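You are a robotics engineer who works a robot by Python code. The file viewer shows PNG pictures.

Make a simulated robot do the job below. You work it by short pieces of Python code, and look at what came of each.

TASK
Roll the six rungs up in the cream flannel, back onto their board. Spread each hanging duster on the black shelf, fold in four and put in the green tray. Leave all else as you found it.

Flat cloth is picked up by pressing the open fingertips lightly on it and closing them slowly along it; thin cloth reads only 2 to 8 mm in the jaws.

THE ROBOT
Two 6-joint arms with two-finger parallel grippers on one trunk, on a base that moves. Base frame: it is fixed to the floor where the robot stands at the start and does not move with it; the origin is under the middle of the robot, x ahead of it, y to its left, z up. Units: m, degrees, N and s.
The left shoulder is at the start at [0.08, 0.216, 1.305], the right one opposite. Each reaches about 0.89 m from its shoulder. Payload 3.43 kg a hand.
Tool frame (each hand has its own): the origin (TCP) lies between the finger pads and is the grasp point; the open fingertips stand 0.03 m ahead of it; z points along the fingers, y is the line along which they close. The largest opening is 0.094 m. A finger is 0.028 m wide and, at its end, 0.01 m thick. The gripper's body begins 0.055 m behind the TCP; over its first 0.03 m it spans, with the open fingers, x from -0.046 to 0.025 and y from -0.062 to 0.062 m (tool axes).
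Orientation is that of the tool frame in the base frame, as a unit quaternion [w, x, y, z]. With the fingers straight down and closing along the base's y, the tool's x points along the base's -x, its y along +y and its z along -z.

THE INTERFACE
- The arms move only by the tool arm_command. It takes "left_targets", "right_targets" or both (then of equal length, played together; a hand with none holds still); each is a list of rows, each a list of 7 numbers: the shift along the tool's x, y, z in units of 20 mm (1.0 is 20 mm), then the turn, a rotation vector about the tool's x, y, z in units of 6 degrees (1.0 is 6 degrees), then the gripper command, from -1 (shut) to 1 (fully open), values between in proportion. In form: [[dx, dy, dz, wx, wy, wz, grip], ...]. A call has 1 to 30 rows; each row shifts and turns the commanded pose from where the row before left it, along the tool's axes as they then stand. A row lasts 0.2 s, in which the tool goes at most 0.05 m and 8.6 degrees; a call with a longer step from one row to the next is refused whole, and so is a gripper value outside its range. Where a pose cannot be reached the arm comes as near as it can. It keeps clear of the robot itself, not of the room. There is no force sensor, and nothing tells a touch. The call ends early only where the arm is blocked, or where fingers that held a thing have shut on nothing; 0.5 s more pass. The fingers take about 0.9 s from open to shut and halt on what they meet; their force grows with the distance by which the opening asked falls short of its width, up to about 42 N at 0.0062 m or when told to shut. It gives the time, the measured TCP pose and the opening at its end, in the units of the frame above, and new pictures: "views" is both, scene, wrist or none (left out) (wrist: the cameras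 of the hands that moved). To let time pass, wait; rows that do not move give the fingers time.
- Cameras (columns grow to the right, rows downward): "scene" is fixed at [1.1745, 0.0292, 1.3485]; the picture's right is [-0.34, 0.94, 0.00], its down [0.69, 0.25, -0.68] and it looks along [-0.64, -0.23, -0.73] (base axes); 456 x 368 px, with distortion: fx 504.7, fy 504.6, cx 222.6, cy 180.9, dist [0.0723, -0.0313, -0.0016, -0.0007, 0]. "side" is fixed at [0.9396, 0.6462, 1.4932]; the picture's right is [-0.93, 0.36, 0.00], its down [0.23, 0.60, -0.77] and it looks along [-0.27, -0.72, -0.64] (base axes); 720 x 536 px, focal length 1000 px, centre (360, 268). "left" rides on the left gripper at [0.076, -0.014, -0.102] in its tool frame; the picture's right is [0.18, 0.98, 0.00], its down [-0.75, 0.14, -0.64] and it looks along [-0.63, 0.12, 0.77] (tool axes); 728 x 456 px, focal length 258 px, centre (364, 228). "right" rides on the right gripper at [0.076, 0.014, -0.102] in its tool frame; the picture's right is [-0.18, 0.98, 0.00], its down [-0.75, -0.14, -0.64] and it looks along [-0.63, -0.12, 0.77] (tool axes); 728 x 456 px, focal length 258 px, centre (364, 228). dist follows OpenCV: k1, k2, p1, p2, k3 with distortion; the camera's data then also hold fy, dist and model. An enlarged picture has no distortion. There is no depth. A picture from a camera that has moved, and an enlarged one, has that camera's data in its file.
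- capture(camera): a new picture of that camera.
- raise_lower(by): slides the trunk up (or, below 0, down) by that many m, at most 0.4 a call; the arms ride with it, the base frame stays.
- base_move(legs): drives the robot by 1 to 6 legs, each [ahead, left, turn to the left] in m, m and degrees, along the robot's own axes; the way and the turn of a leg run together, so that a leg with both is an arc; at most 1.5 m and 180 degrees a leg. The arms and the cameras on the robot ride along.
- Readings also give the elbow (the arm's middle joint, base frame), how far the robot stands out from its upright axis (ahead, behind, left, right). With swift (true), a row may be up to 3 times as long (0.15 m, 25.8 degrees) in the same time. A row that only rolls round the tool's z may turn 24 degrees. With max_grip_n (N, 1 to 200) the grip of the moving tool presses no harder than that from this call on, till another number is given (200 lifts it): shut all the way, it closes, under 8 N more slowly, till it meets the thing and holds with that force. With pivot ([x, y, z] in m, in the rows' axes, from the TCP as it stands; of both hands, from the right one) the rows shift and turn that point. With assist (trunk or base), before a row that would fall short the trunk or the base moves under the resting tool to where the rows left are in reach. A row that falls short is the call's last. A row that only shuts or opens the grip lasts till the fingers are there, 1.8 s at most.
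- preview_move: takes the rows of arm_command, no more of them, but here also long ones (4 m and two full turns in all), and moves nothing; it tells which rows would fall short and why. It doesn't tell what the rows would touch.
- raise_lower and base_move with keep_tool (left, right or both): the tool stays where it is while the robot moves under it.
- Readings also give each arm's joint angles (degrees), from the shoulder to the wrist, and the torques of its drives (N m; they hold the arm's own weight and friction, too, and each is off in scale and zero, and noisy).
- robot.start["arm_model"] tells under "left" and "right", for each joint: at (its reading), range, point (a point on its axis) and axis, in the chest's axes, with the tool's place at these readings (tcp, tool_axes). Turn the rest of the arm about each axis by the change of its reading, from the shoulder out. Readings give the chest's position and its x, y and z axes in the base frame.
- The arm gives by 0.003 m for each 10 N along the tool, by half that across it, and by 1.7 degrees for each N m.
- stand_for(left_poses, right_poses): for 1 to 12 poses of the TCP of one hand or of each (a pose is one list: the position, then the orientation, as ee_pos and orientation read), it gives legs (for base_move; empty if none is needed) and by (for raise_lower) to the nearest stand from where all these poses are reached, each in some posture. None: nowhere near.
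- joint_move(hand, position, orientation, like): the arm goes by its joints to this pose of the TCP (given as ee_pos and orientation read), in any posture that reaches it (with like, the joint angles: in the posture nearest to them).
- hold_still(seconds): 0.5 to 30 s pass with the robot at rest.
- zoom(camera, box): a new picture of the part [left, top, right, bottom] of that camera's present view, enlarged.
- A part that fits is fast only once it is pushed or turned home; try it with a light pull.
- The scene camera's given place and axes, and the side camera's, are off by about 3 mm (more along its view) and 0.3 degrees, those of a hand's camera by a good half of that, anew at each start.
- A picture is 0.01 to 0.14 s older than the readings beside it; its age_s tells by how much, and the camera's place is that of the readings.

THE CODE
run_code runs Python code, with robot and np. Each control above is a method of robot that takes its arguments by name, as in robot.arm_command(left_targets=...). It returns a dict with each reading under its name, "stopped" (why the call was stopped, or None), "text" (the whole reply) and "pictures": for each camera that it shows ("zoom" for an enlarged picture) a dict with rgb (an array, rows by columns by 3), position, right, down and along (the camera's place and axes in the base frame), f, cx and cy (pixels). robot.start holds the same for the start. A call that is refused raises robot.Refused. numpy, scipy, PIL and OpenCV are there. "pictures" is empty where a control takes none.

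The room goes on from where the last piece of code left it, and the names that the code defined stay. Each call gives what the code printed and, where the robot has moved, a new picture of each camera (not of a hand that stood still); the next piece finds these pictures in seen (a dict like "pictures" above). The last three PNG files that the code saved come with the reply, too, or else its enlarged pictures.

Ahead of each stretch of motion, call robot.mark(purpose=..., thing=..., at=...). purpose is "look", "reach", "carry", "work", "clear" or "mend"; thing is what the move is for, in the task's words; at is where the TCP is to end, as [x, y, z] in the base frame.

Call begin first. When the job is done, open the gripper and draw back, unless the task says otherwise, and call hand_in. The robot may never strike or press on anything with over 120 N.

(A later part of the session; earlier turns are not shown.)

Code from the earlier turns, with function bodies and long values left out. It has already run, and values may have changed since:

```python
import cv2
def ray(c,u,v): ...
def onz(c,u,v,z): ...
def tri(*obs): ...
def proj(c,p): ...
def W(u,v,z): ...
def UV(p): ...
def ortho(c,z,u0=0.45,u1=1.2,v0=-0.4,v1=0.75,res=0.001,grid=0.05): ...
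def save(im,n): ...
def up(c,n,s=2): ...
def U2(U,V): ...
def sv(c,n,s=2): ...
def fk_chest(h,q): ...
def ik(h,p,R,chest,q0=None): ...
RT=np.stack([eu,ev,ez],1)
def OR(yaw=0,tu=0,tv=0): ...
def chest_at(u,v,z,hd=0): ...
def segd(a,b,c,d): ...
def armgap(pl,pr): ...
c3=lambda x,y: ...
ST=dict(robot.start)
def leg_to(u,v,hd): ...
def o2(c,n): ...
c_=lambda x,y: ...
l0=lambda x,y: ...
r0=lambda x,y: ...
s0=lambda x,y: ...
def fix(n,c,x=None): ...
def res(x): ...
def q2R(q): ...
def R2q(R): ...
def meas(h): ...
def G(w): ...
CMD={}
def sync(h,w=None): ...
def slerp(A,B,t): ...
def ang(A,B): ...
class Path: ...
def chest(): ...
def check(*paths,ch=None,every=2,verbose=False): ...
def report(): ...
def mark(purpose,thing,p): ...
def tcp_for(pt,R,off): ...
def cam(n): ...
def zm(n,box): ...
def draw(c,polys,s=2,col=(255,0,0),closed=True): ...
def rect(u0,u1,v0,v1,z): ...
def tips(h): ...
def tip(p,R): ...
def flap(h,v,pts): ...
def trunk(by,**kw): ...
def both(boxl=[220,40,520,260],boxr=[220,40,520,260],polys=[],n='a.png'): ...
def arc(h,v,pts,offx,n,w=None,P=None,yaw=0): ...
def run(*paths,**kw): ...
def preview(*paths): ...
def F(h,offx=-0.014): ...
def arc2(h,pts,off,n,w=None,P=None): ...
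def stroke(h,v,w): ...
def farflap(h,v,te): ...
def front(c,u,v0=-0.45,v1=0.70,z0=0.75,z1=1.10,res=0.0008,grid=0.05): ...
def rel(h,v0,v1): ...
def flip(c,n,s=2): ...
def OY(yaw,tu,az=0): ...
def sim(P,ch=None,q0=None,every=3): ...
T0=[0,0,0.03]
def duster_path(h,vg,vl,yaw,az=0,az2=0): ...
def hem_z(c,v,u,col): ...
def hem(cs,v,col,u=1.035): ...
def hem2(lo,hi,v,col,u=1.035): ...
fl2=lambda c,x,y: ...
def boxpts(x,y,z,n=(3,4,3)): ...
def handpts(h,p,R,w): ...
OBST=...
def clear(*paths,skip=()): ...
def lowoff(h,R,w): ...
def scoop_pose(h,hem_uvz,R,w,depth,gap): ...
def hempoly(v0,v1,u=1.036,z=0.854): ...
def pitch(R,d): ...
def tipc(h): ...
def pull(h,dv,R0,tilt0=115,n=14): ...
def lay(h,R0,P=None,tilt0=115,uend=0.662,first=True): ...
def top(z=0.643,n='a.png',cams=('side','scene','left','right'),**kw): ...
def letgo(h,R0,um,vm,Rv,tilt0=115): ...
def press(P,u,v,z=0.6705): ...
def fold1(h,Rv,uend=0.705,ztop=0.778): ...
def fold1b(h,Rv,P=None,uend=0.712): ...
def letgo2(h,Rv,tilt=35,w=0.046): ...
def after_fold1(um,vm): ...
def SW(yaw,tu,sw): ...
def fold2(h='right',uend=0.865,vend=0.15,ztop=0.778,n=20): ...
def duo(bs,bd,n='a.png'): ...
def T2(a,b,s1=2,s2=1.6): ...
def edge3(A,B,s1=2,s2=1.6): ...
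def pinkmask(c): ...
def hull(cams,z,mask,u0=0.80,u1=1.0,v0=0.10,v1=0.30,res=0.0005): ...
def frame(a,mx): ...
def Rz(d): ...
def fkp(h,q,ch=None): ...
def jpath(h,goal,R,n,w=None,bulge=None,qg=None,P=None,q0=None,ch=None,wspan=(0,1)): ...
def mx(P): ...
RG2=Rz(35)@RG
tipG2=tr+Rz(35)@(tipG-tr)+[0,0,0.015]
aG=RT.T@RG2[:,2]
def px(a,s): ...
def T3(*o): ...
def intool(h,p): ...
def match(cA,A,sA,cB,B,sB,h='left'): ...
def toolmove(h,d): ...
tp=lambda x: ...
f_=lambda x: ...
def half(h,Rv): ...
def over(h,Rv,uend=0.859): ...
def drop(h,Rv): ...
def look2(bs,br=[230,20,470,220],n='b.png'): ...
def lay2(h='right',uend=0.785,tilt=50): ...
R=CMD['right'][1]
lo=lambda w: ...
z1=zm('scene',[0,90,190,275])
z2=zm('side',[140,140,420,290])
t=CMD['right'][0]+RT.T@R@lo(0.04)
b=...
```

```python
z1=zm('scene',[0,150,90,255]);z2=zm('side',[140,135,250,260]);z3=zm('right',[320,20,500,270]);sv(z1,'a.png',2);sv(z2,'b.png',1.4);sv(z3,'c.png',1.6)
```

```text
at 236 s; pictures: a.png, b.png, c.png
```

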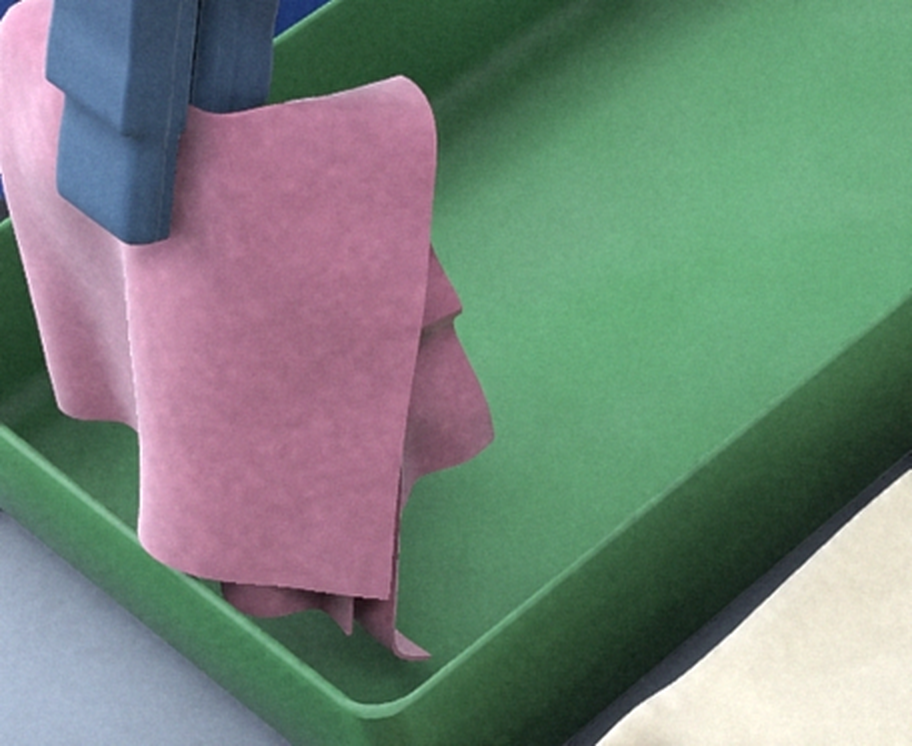

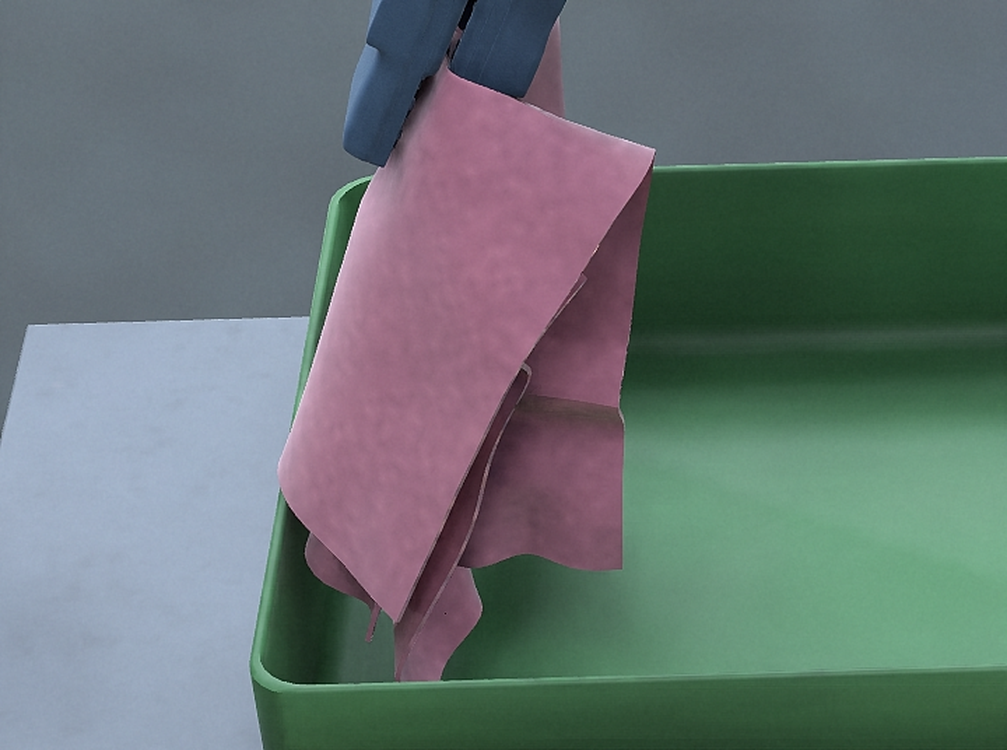

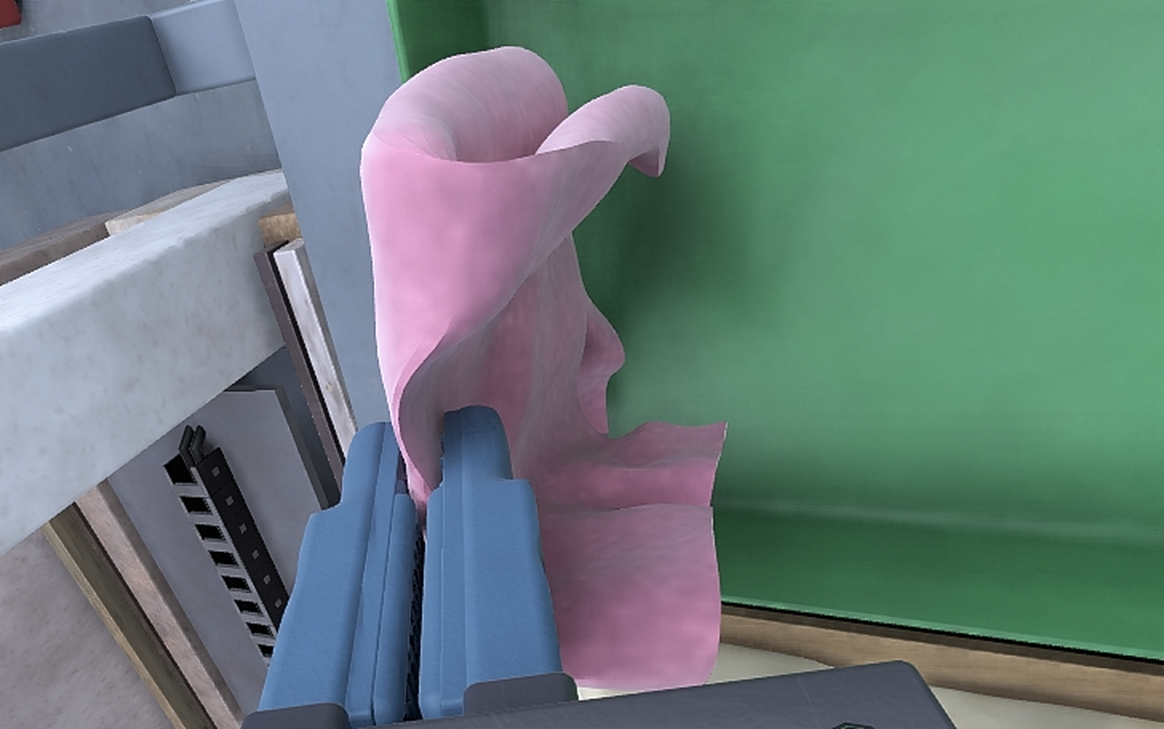

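```python
print('corner',T3((z2,(622,570),1.4),(z3,(727,423),1.6),(z1,(494,438),2)))
print('mid',T3((z2,(527,554),1.4),(z3,(650,422),1.6)))
print('root',T3((z2,(475,568),1.4),(z3,(610,437),1.6)))
print('ridge end',T3((z2,(654,150),1.4),(z1,(403,77),2)))
print('outer far corner',T3((z2,(398,622),1.4),(z1,(390,598),2)))
print('inner far corner',T3((z2,(369,640),1.4),(z1,(350,634),2)))
print('far lobe',T3((z2,(282,480),1.4),(z1,(142,540),2)))
```

```text
corner (array([ 0.8371, -0.171 ,  0.664 ]), [0.0002, 0.0006, 0.0004])
mid (array([ 0.8583, -0.1727,  0.668 ]), [0.0004, 0.0004])
root (array([ 0.8699, -0.1675,  0.6685]), [0.0008, 0.0008])
ridge end (array([ 0.8211, -0.1837,  0.768 ]), [0.0001, 0.0001])
outer far corner (array([ 0.8845, -0.1487,  0.6682]), [0.0, 0.0])
inner far corner (array([ 0.8932, -0.1572,  0.6566]), [0.0002, 0.0002])
far lobe (array([ 0.9133, -0.1995,  0.674 ]), [0.0032, 0.0032])
at 236 s; pictures: none, as the robot has not moved
```

```python
b=arc2('right',[(0.872,-0.199,0.735,OR(90,7))],T0,5).wait(2);sim(b,every=0);clear(b)
run(b)
z1=zm('scene',[0,150,110,265]);z2=zm('side',[140,135,260,260]);z3=zm('right',[300,20,500,270])
f_=lambda x:cv2.resize(x['rgb'],(int(x['rgb'].shape[1]*400/x['rgb'].shape[0]),400));save(np.hstack([f_(z1),f_(z2),f_(z3)]),'a.png')
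```

```text
right max step [0. 2. 0. 3. 0. 4. 0.] err 0.0 J5 0.0 2.0 J7 -94.0 -93.0
near: {}
left [0.8902 0.3948 0.8147] err [ 0.5  0.6 -0.3] ang 0.4 w 0.0699 q [  8.   6.   0. 107.   2. -54. -93.] tq [-0.1, 11.66, 0.09, 7.91, 0.0, 0.96, -0.15]
right [ 0.8697 -0.1989  0.7653] err [1.4 0.1 0.5] ang 0.3 w 0.0061 q [  10.   18.    0.  101.    0. -112.  -93.] tq [-0.64, 9.4, -1.39, 9.63, 0.25, 0.23, 0.08]
t 237.8 chest [0.2964 0.0305 1.1815] stopped None
at 238 s; pictures: scene, right, side, a.png
```

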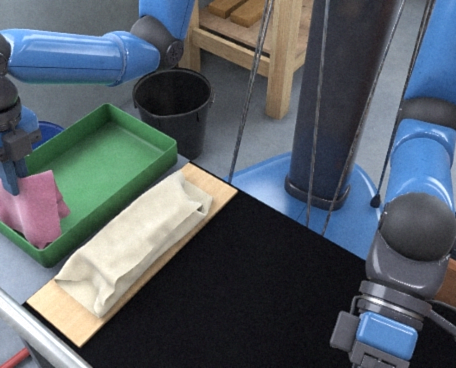

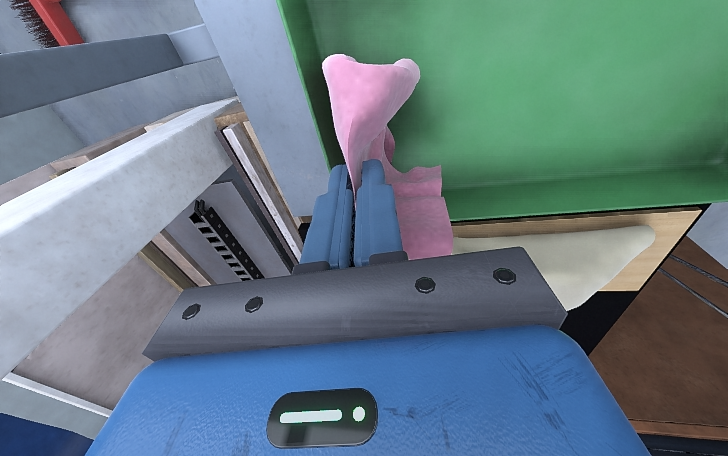

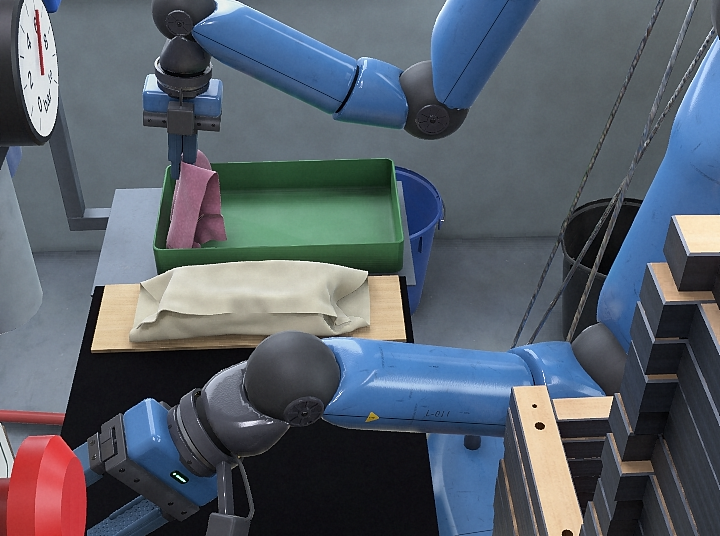

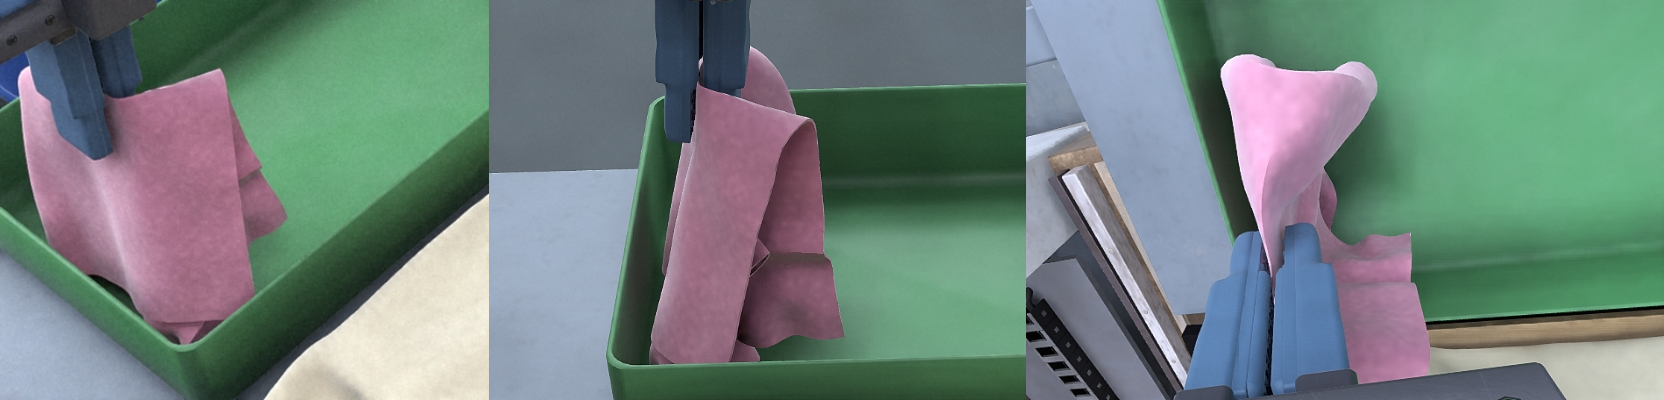

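```python
b=arc2('right',[(0.862,-0.199,0.712,OR(90,10)),(0.845,-0.214,0.704,OR(90,13)),(0.815,-0.231,0.701,OR(90,17)),(0.765,-0.222,0.696,OR(90,22))],T0,14);sim(b,every=0);clear(b)
mark('carry','folded pink duster, lay it in the green tray',b.last[0]);run(b)
def look3(bs,bd,br=[300,20,500,270],n='a.png'):
    global z1,z2,z3
    z1=zm('scene',bs);z2=zm('side',bd);z3=zm('right',br);save(np.hstack([f_(z1),f_(z2),f_(z3)]),n)
look3([20,120,150,245],[180,135,330,260])
```

```text
right max step [1. 2. 0. 2. 1. 2. 1.] err 0.0 J5 0.0 4.0 J7 -99.0 -93.0
near: {}
left [0.8901 0.3948 0.8148] err [ 0.4  0.6 -0.2] ang 0.4 w 0.0699 q [  8.   6.   0. 107.   2. -54. -93.] tq [-0.19, 11.23, -0.1, 8.26, -0.03, 0.93, -0.12]
right [ 0.7546 -0.2223  0.7252] err [ 0.8 -0.3  1.4] ang 0.3 w 0.0061 q [ 17. -10.   0. 124.   4. -93. -99.] tq [-0.09, 3.59, -1.15, 10.01, 0.32, 0.46, 0.05]
t 241.4 chest [0.2963 0.0305 1.1815] stopped None
at 242 s; pictures: scene, right, side, a.png
```

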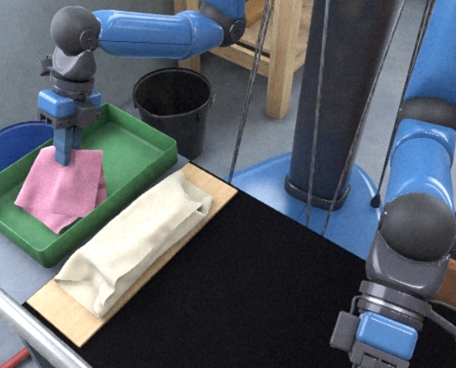

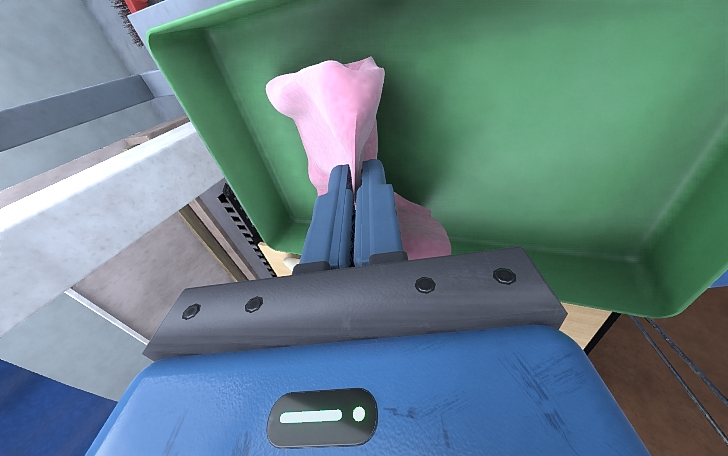

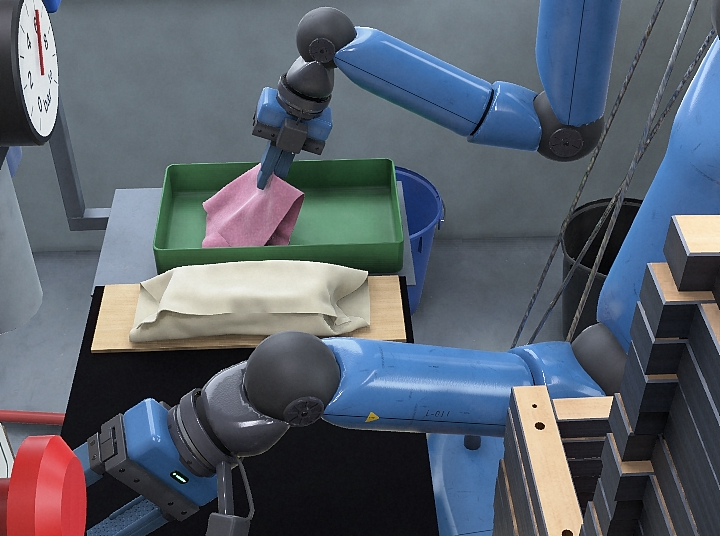

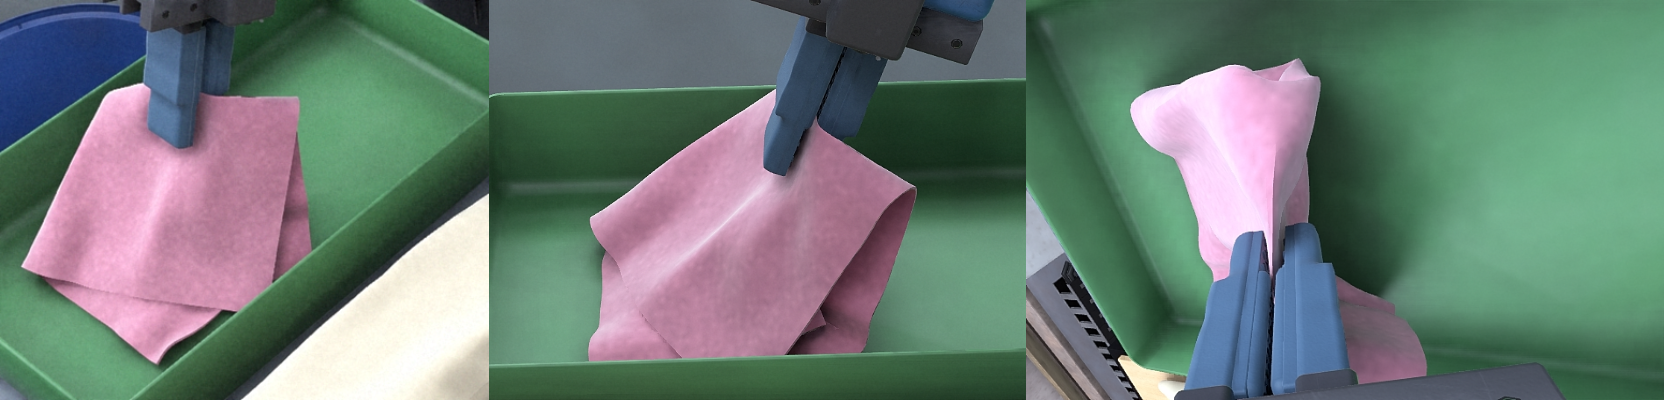

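```python
b=arc2('right',[(0.725,-0.218,0.668,OR(90,26)),(0.69,-0.213,0.638,OR(90,28))],T0,8);sim(b,every=0);clear(b);preview(b)
run(b);look3([50,110,180,235],[230,135,400,260],[230,20,500,270])
top(0.628,'b.png',cams=('side','scene','right'),u0=0.58,u1=0.85,v0=-0.34,v1=-0.09)
```

```text
right max step [0. 3. 0. 1. 0. 4. 1.] err 0.0 J5 4.0 6.0 J7 -103.0 -99.0
near: {'right finger tfloor': (0.011, 8), 'right body tnear': (0.014, 8)}
right hand would fall short: row 8 (row 8: the arm would meet the robot's body; short by 0.007 m and 0.0 degrees; the last pose is in reach with the trunk moved by -0.1 m; with assist the robot looks for a place from which the rows are in reach)
NOTE None 
left [0.89   0.3948 0.8149] err [ 0.3  0.7 -0.1] ang 0.4 w 0.0699 q [  8.   6.   0. 107.   2. -54. -93.] tq [-0.07, 10.97, 0.06, 7.98, -0.01, 0.96, -0.1]
right [ 0.682  -0.2136  0.6712] err [ 6.1 -0.6  6.7] ang 0.5 w 0.0061 q [  19.  -27.    0.  126.    6.  -72. -103.] tq [-1.42, 0.29, -1.05, 10.21, 0.23, 0.58, 0.16]
t 243.4 chest [0.2961 0.0306 1.1815] stopped None
at 244 s; pictures: scene, right, side, a.png, b.png
```

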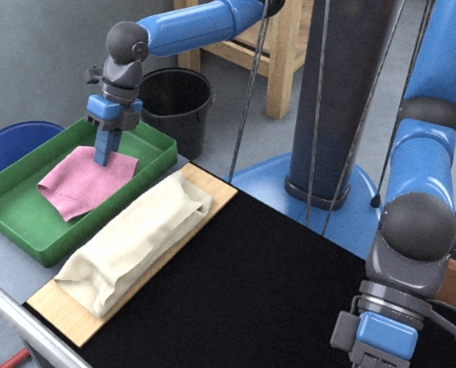

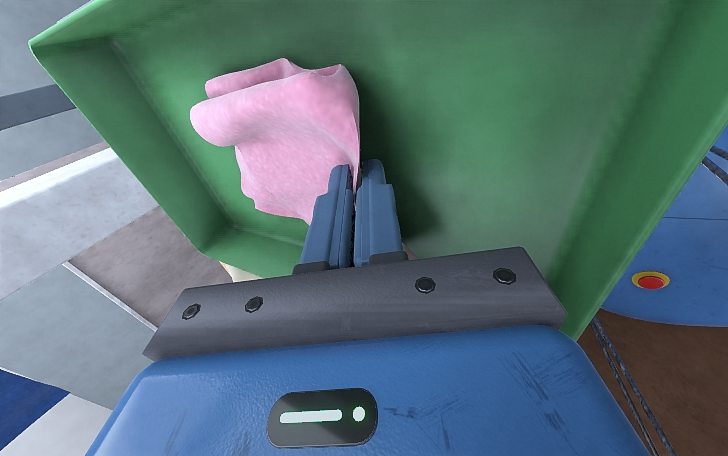

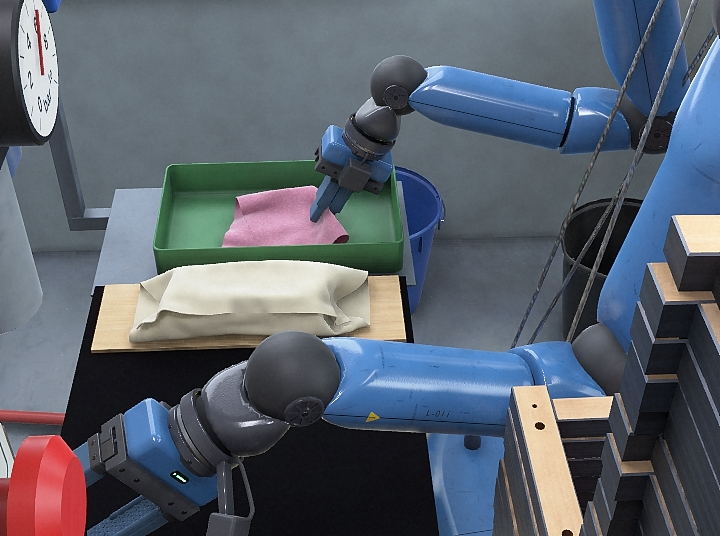

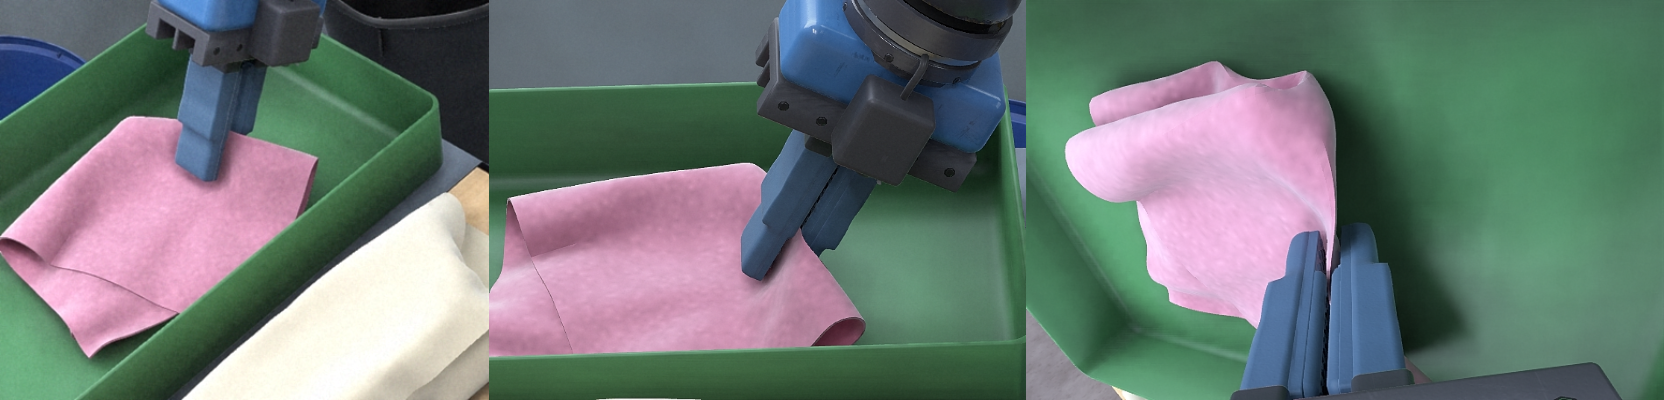

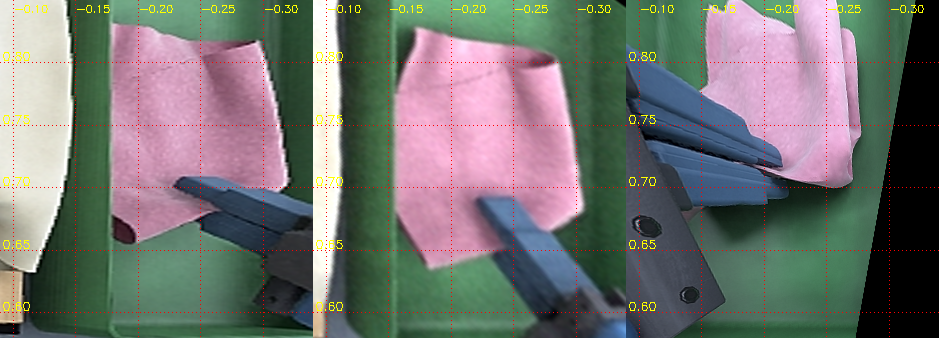

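```python
print(tipc('right'))
b=arc2('right',[(0.712,-0.212,0.695,OR(90,18)),(0.695,-0.209,0.742,OR(90,12)),(0.642,-0.207,0.745,OR(90,9))],T0,14).wait(3);sim(b,every=3);clear(b);preview(b)
```

```text
[ 0.6959 -0.2136  0.6446]
   0 [ 0.682 -0.214  0.671] [  19.  -27.    0.  125.    6.  -72. -103.] 0.0 elbow [ 0.27 -0.15  0.84]
   3 [ 0.694 -0.213  0.694] [  18.  -22.    0.  128.    4.  -83. -100.] 0.0 elbow [ 0.3  -0.15  0.83]
   6 [ 0.703 -0.212  0.733] [ 16. -15.   0. 131.   3. -99. -98.] 0.0 elbow [ 0.35 -0.16  0.82]
   9 [ 0.689 -0.209  0.771] [  15.  -11.    0.  136.    2. -113.  -97.] 0.0 elbow [ 0.37 -0.17  0.82]
   12 [ 0.655 -0.208  0.777] [  16.  -16.    0.  141.    2. -115.  -98.] 2.8 elbow [ 0.34 -0.16  0.82]
   15 [ 0.637 -0.207  0.775] [  17.  -18.    0.  143.    2. -115.  -99.] 2.5 elbow [ 0.32 -0.16  0.83]
   17 [ 0.637 -0.207  0.775] [  17.  -18.    0.  143.    2. -115.  -99.] 2.5 elbow [ 0.32 -0.16  0.83]
right max step [1. 2. 0. 2. 1. 6. 1.] err 2.8 J5 2.0 6.0 J7 -103.0 -97.0
near: {'right finger tfloor': (0.018, 0), 'right body tnear': (0.023, 0)}
every row is in reach
at 244 s; pictures: scene, side
```

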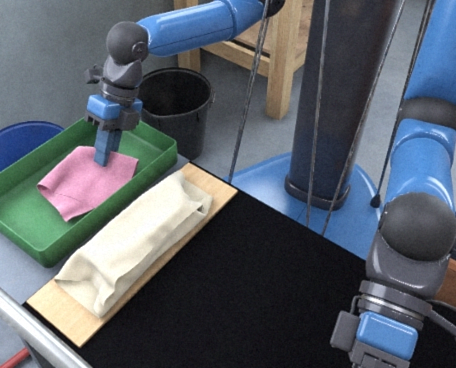

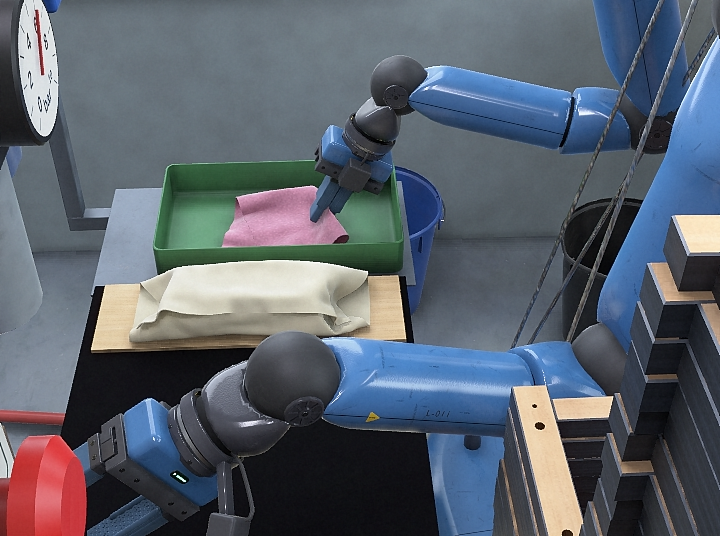

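```python
b=arc2('right',[(0.712,-0.212,0.695,OR(90,20)),(0.695,-0.209,0.744,OR(90,15)),(0.645,-0.207,0.748,OR(90,14))],T0,14).wait(3);sim(b,every=0)
mark('mend','folded pink duster, let its layers hang level',b.last[0]);run(b);look3([60,80,190,205],[280,110,430,260],[230,20,500,270])
```

```text
right max step [1. 2. 0. 2. 1. 5. 1.] err 0.0 J5 2.0 6.0 J7 -103.0 -98.0
left [0.8902 0.3948 0.8148] err [ 0.5  0.6 -0.2] ang 0.4 w 0.0699 q [  8.   6.   0. 107.   2. -54. -93.] tq [-0.06, 11.42, -0.06, 7.96, -0.05, 0.9, -0.11]
right [ 0.6379 -0.2078  0.7768] err [ 0.2 -0.8 -0.3] ang 0.2 w 0.0061 q [  18.  -21.    0.  145.    3. -110.  -99.] tq [-0.87, 0.46, -1.09, 9.0, 0.22, 0.27, 0.12]
t 247.0 chest [0.2964 0.0305 1.1815] stopped None
at 247 s; pictures: scene, right, side, a.png
```

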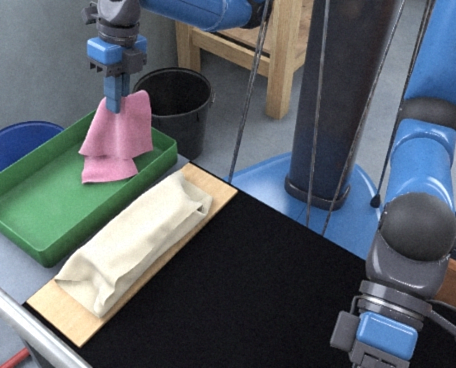

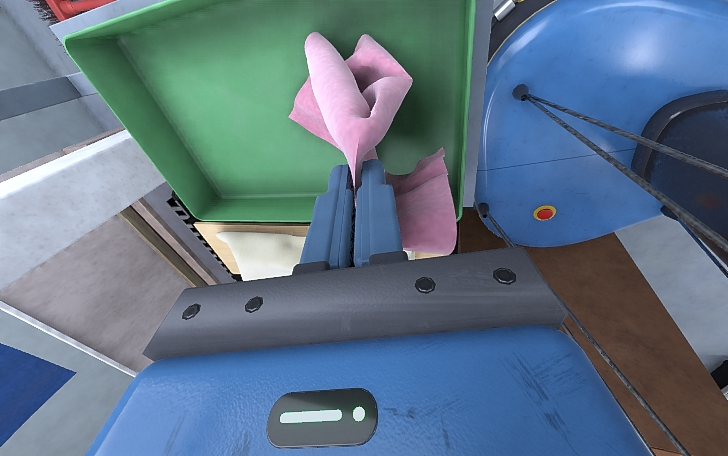

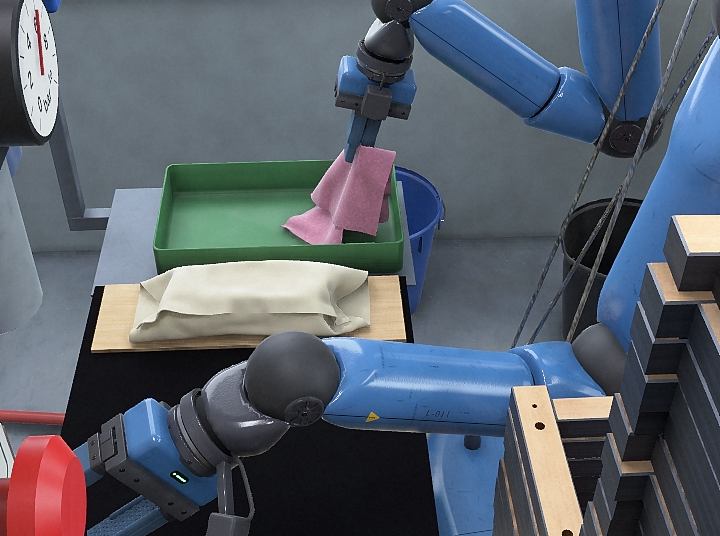

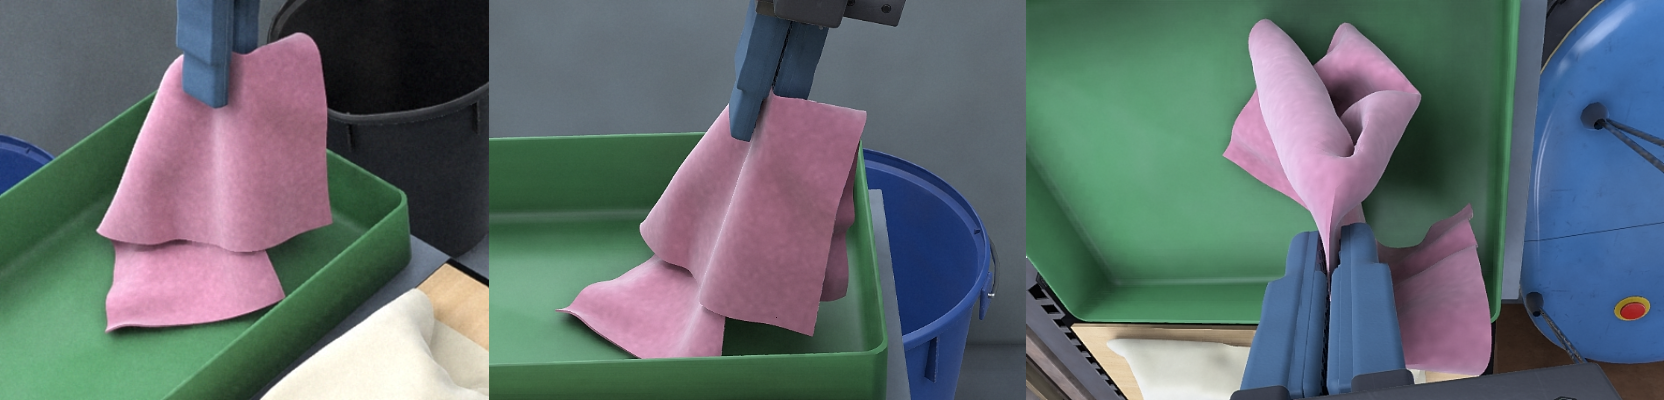

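```python
Rh=Rz(35)@OR(0,31)
b=arc2('right',[(0.70,-0.207,0.83,OR(90,28)),(0.78,-0.17,0.94,OR(82,42)),(0.85,-0.03,0.965,slerp(OR(82,44),Rh,0.35)),(0.885,0.12,0.925,slerp(OR(82,40),Rh,0.8)),(0.895,0.178,0.89,Rh)],T0,27).wait(3)
a=Path('left').wait(13);jpath('left',tcp_for(tipG2-0.075*aG+[0,0.005,0],RG2,T0),RG2,17,w=0.02,qg=[12,5,0,100,85,-45,-100],P=a)
print(mx(a),mx(b));sim(a,every=0);sim(b,every=3);check(a,b);clear(a,b);preview(a,b)
```

```text
(np.float64(0.012), np.float64(5.6)) (np.float64(0.031), np.float64(4.5))
left max step [0. 1. 0. 0. 5. 0. 0.] err 0.0 J5 2.0 75.0 J7 -92.0 -87.0
   0 [ 0.638 -0.207  0.777] [  17.  -21.    0.  145.    3. -110.  -99.] 0.0 elbow [ 0.31 -0.16  0.83]
   3 [ 0.659 -0.208  0.813] [  18.  -17.    0.  147.    4. -111.  -99.] 8.2 elbow [ 0.34 -0.16  0.82]
   6 [ 0.691 -0.206  0.865] [  18.   -7.    0.  147.    6. -115.  -96.] 27.9 elbow [ 0.39 -0.17  0.82]
   9 [ 0.733 -0.193  0.929] [  14.    3.    0.  147.    5. -115.  -88.] 38.4 elbow [ 0.46 -0.18  0.82]
   12 [ 0.778 -0.148  0.977] [   1.   11.    0.  147.   -4. -115.  -75.] 26.8 elbow [ 0.51 -0.16  0.83]
   15 [ 0.819 -0.069  0.991] [ -11.   17.    0.  141.  -10. -115.  -58.] 24.7 elbow [ 0.54 -0.13  0.85]
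   18 [0.847 0.013 0.984] [ -19.   25.    0.  128.  -10. -115.  -40.] 19.8 elbow [ 0.57 -0.09  0.87]
   21 [0.864 0.081 0.966] [ -24.   31.    0.  116.   -6. -115.  -22.] 5.8 elbow [ 0.59 -0.06  0.89]
   24 [0.875 0.133 0.939] [ -27.   33.    0.  107.   -2. -110.   -9.] 0.0 elbow [ 0.59 -0.05  0.9 ]
   27 [0.882 0.169 0.916] [ -28.   33.    0.  101.   -0. -103.    0.] 0.0 elbow [ 0.59 -0.04  0.9 ]
   30 [0.882 0.169 0.916] [ -28.   33.    0.  101.   -0. -103.    0.] 0.0 elbow [ 0.59 -0.04  0.9 ]
right max step [5. 4. 0. 4. 4. 3. 6.] err 38.4 J5 -11.0 7.0 J7 -99.0 0.0
4 right [ 0.669 -0.208  0.829] [  18.  -14.    0.  147.    5. -112.  -98.] 15.1
6 right [ 0.691 -0.206  0.865] [  18.   -7.    0.  147.    6. -115.  -96.] 27.9
8 right [ 0.718 -0.2    0.908] [  16.   -1.    0.  147.    7. -115.  -91.] 36.2
10 right [ 0.748 -0.182  0.949] [  10.    6.    0.  147.    3. -115.  -85.] 38.0
12 right [ 0.778 -0.148  0.977] [   1.   11.    0.  147.   -4. -115.  -75.] 26.8
14 right [ 0.806 -0.097  0.99 ] [  -7.   14.    0.  145.   -8. -115.  -64.] 24.5
16 right [ 0.83 -0.04  0.99] [ -15.   20.    0.  137.  -11. -115.  -53.] 23.1
18 right [0.847 0.013 0.984] [ -19.   25.    0.  128.  -10. -115.  -40.] 19.8
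20 right [0.86  0.06  0.973] [ -23.   29.    0.  120.   -7. -115.  -28.] 11.7
rows 30 ik err {'left': np.float64(0.0), 'right': np.float64(38.0)} arm gap 0.158 stack 0.047 end q {'left': [14.0, -7.0, 0.0, 106.0, 75.0, -52.0, -87.0], 'right': [-28.0, 33.0, 0.0, 101.0, -0.0, -103.0, 0.0]}
near: {}
right hand would fall short: row 3, 4, 5, 6, 7, 8, 13, 15 (row 3: joint 3 at its end (1 is at the shoulder); short by 0.017 m and 3.0 degrees; another posture of the arm reaches the last pose; with assist the robot looks for a place from which the rows are in reach)
at 247 s; pictures: scene, side
```

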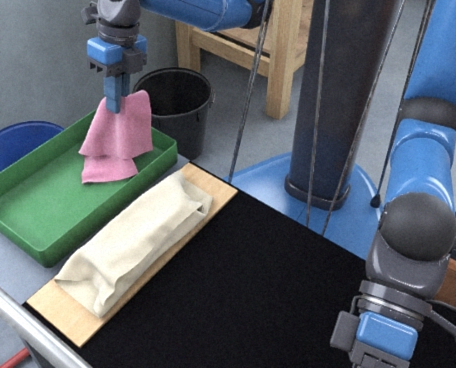

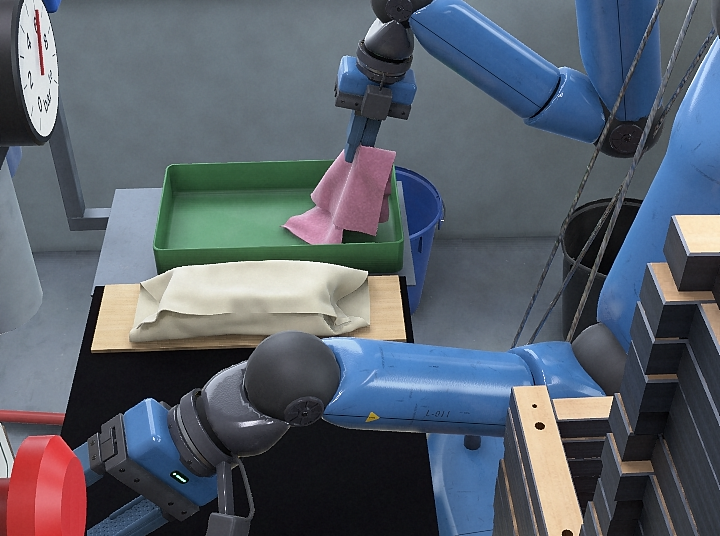

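```python
b=arc2('right',[(0.735,-0.207,0.795,OR(90,25)),(0.835,-0.185,0.905,OR(85,47)),(0.88,-0.05,0.948,OY(62,50,6)),(0.892,0.105,0.93,OY(22,42,24)),(0.895,0.178,0.89,Rh)],T0,27).wait(3)
a=Path('left').wait(13);jpath('left',tcp_for(tipG2-0.06*aG+[0,0.0,0.003],RG2,T0),RG2,17,w=0.02,qg=[12,5,0,100,85,-45,-100],P=a)
print(mx(a),mx(b));sim(b,every=0);check(a,b);clear(a,b)
def ok(*paths):
    n=max(len(p) for p in paths)
    for p in paths: p.wait(n-len(p))
    t=robot.preview_move(**{p.h+'_targets':p.rows()[:30] for p in paths})['text'];good=t.startswith('every row') and all(mx(p)[1]<=8.6 and mx(p)[0]<=0.05 for p in paths)
    if not good: print('NOT OK',t[:700],[mx(p) for p in paths])
    return good
if ok(a,b):
    mark('mend','pink duster, back over the shelf to spread it anew',b.last[0]);run(a,b);ST.update(robot.hold_still(seconds=2))
    z1=zm('scene',[125,255,275,368]);z2=zm('side',[50,255,250,440]);z3=zm('left',[250,60,490,260])
    sv(z1,'a.png',2);sv(z2,'b.png',1.6);sv(z3,'c.png',1.3)
```

```text
(np.float64(0.013), np.float64(5.6)) (np.float64(0.032), np.float64(5.6))
right max step [5. 4. 0. 4. 3. 3. 7.] err 0.0 J5 -11.0 5.0 J7 -99.0 0.0
rows 30 ik err {'left': np.float64(0.0), 'right': np.float64(0.0)} arm gap 0.145 stack 0.06 end q {'left': [11.0, -6.0, 0.0, 105.0, 74.0, -50.0, -85.0], 'right': [-28.0, 33.0, 0.0, 101.0, -0.0, -103.0, 0.0]}
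near: {}
left [0.8306 0.2573 0.813 ] err [1.  1.2 0. ] ang 0.3 w 0.0197 q [ 11.  -6.   0. 105.  74. -50. -85.] tq [-0.06, 6.95, 0.03, 8.61, 0.81, 0.17, -0.08]
right [0.8833 0.1674 0.9154] err [ 1.  -1.8 -0.3] ang 0.2 w 0.0061 q [ -28.   33.    0.  101.   -0. -103.    0.] tq [-0.8, 12.63, -1.15, 8.94, 0.21, 0.73, 0.11]
t 253.7 chest [0.2963 0.0306 1.1815] stopped None
at 256 s; pictures: scene, right, left, side, a.png, b.png, c.png
```

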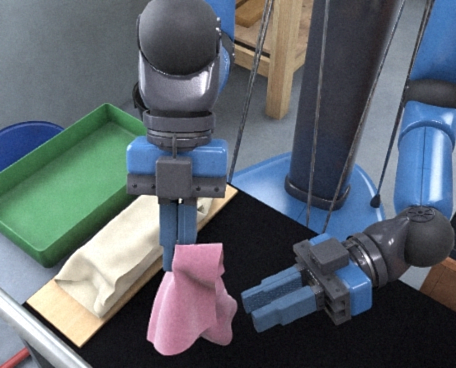

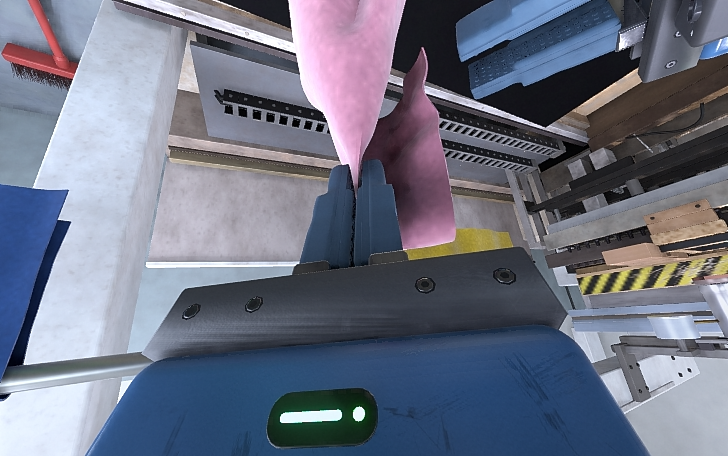

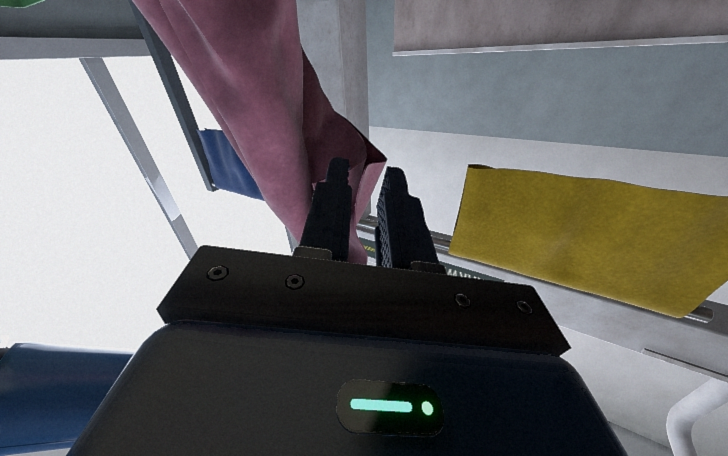

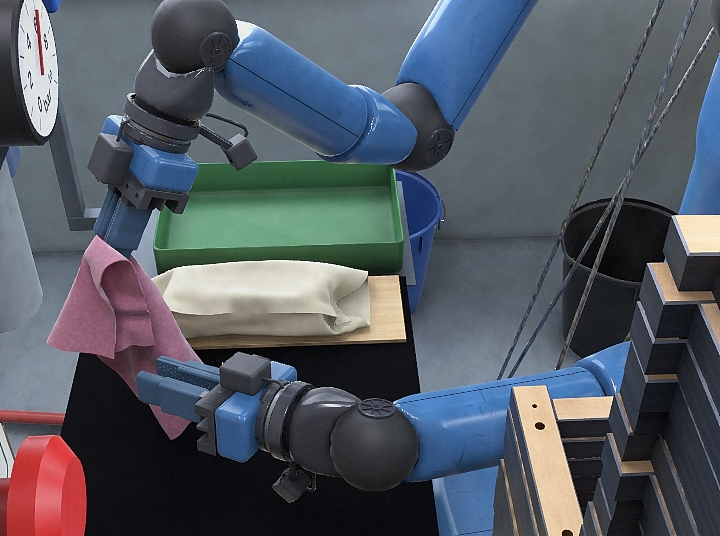

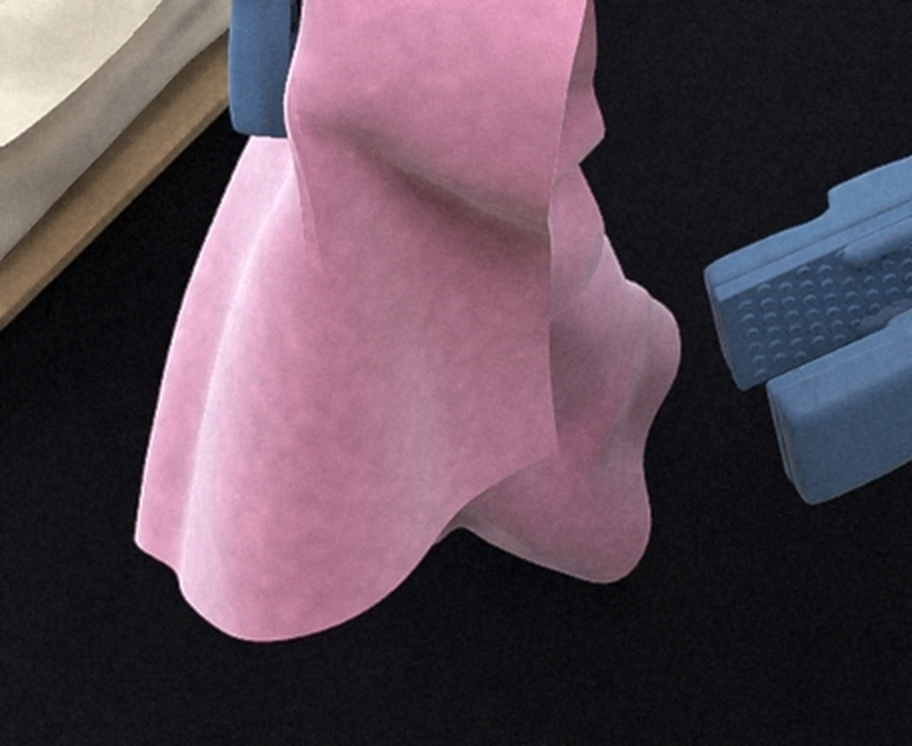

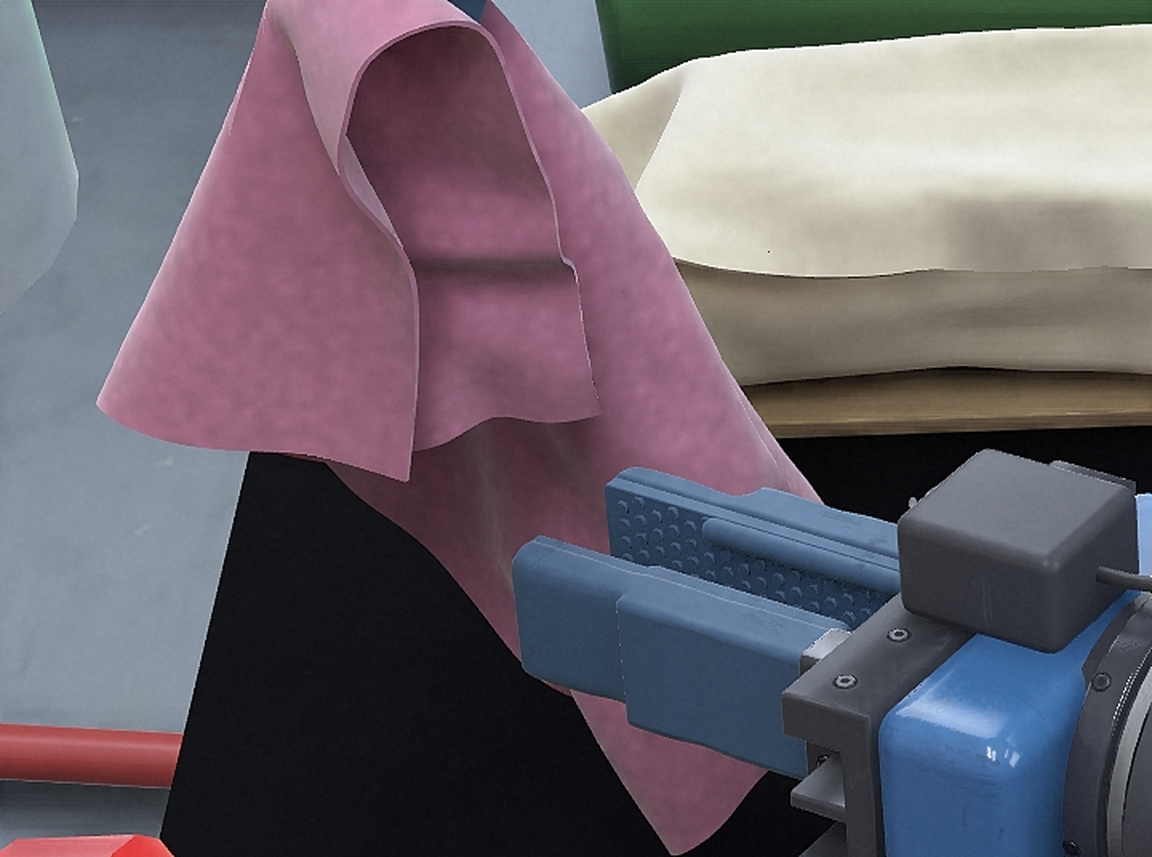

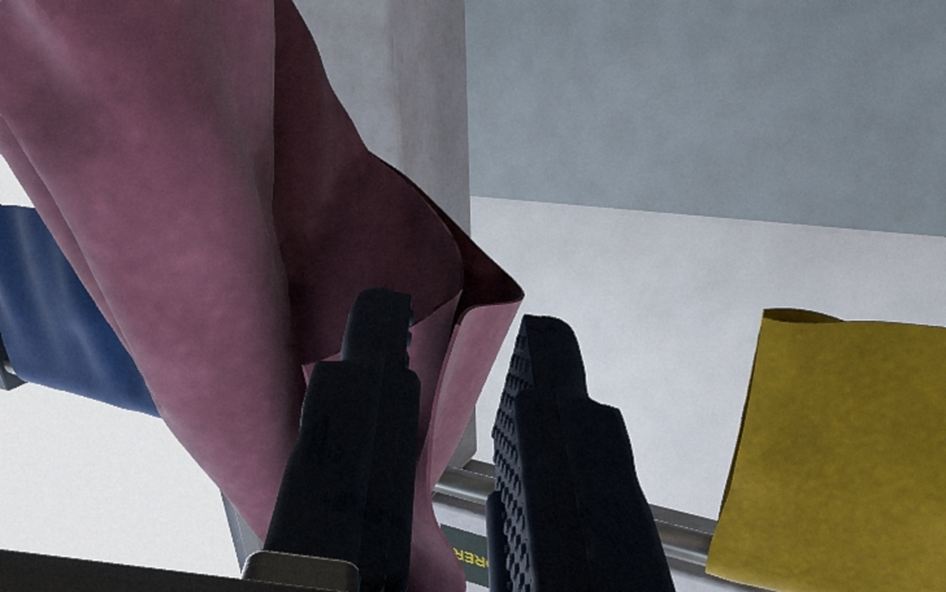

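```python
cf=T3((z2,(408,481),1.6),(z3,(459,318),1.3),(z1,(556,455),2));cn=T3((z2,(598,413),1.6),(z3,(303,365),1.3))
print('far',cf,intool('left',cf[0]));print('near',cn,intool('left',cn[0]))
print('far hem');match(z1,[(556,455),(550,380),(550,300),(549,220)],2,z2,[(412,430),(415,370),(417,310)],1.6)
print('far bottom');match(z1,[(556,455),(500,480),(460,515),(400,585),(330,630),(260,641)],2,z2,[(360,468),(310,456),(250,450)],1.6)
print('near bottom');match(z3,[(303,365),(340,355),(415,325),(462,290)],1.3,z2,[(550,421),(495,418),(450,440)],1.6)
```

```text
far (array([0.893 , 0.2234, 0.8159]), [0.0002, 0.0004, 0.0005]) [-9.9  2.7 70.2]
near (array([0.8558, 0.2044, 0.8162]), [0.0008, 0.0008]) [-15.5 -31.5  46.9]
far hem
   (412, 430) [552. 403.] (array([0.8906, 0.221 , 0.8285]), [0.0001, 0.0001]) [-22.8   2.2  68. ]
   (415, 370) [550. 347.] (array([0.8881, 0.2187, 0.8431]), [0.0, 0.0]) [-37.5   2.3  65.4]
   (417, 310) [550. 292.] (array([0.8857, 0.217 , 0.8577]), [0.0001, 0.0001]) [-52.2   2.8  62.6]
far bottom
   (360, 468) [499. 481.] (array([0.9036, 0.2187, 0.8158]), [0.0, 0.0]) [-10.8   3.9  81.7]
   (310, 456) [467. 509.] (array([0.913 , 0.2191, 0.8201]), [0.0, 0.0]) [-14.7   9.8  89.2]
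   (250, 450) [429. 551.] (array([0.9245, 0.2199, 0.8232]), [0.0, 0.0]) [-17.3  16.8  98.6]
near bottom
   (550, 421) [345. 353.] (array([0.8658, 0.2079, 0.8171]), [0.0001, 0.0001]) [-15.3 -23.5  53.8]
   (495, 418) [374. 342.] (array([0.8769, 0.208 , 0.8186]), [0.0, 0.0]) [-16.5 -17.6  63.3]
   (450, 440) [410. 327.] (array([0.8858, 0.2129, 0.8173]), [0.0, 0.0]) [-13.9  -9.4  68.8]
at 256 s; pictures: none, as the robot has not moved
```

```python
g=toolmove('left',(-25,7,60));m=toolmove('left',(-25,7,27))
a=Path('left').to(m,w=0.017,n=4,ease=False).to(g,n=5)
mark('mend','pink duster, grip its hem corner',g);run(a)
z2=zm('side',[50,270,200,420]);z3=zm('left',[300,110,440,240]);sv(z2,'b.png',1.3);sv(z3,'c.png',1.3)
```

```text
left [0.8854 0.2277 0.8327] err [ 0.7  0.7 -0.1] ang 0.4 w 0.0168 q [  4.   2.   0. 101.  67. -44. -78.] tq [0.07, 9.41, 0.18, 8.5, 0.72, 0.31, -0.07]
right [0.8834 0.1674 0.9153] err [ 1.1 -1.7 -0.4] ang 0.2 w 0.0061 q [ -28.   33.    0.  101.   -0. -103.    0.] tq [-0.79, 13.05, -1.42, 8.55, 0.2, 0.74, 0.12]
t 258.1 chest [0.2965 0.0306 1.1815] stopped None
at 258 s; pictures: scene, left, side, b.png, c.png
```

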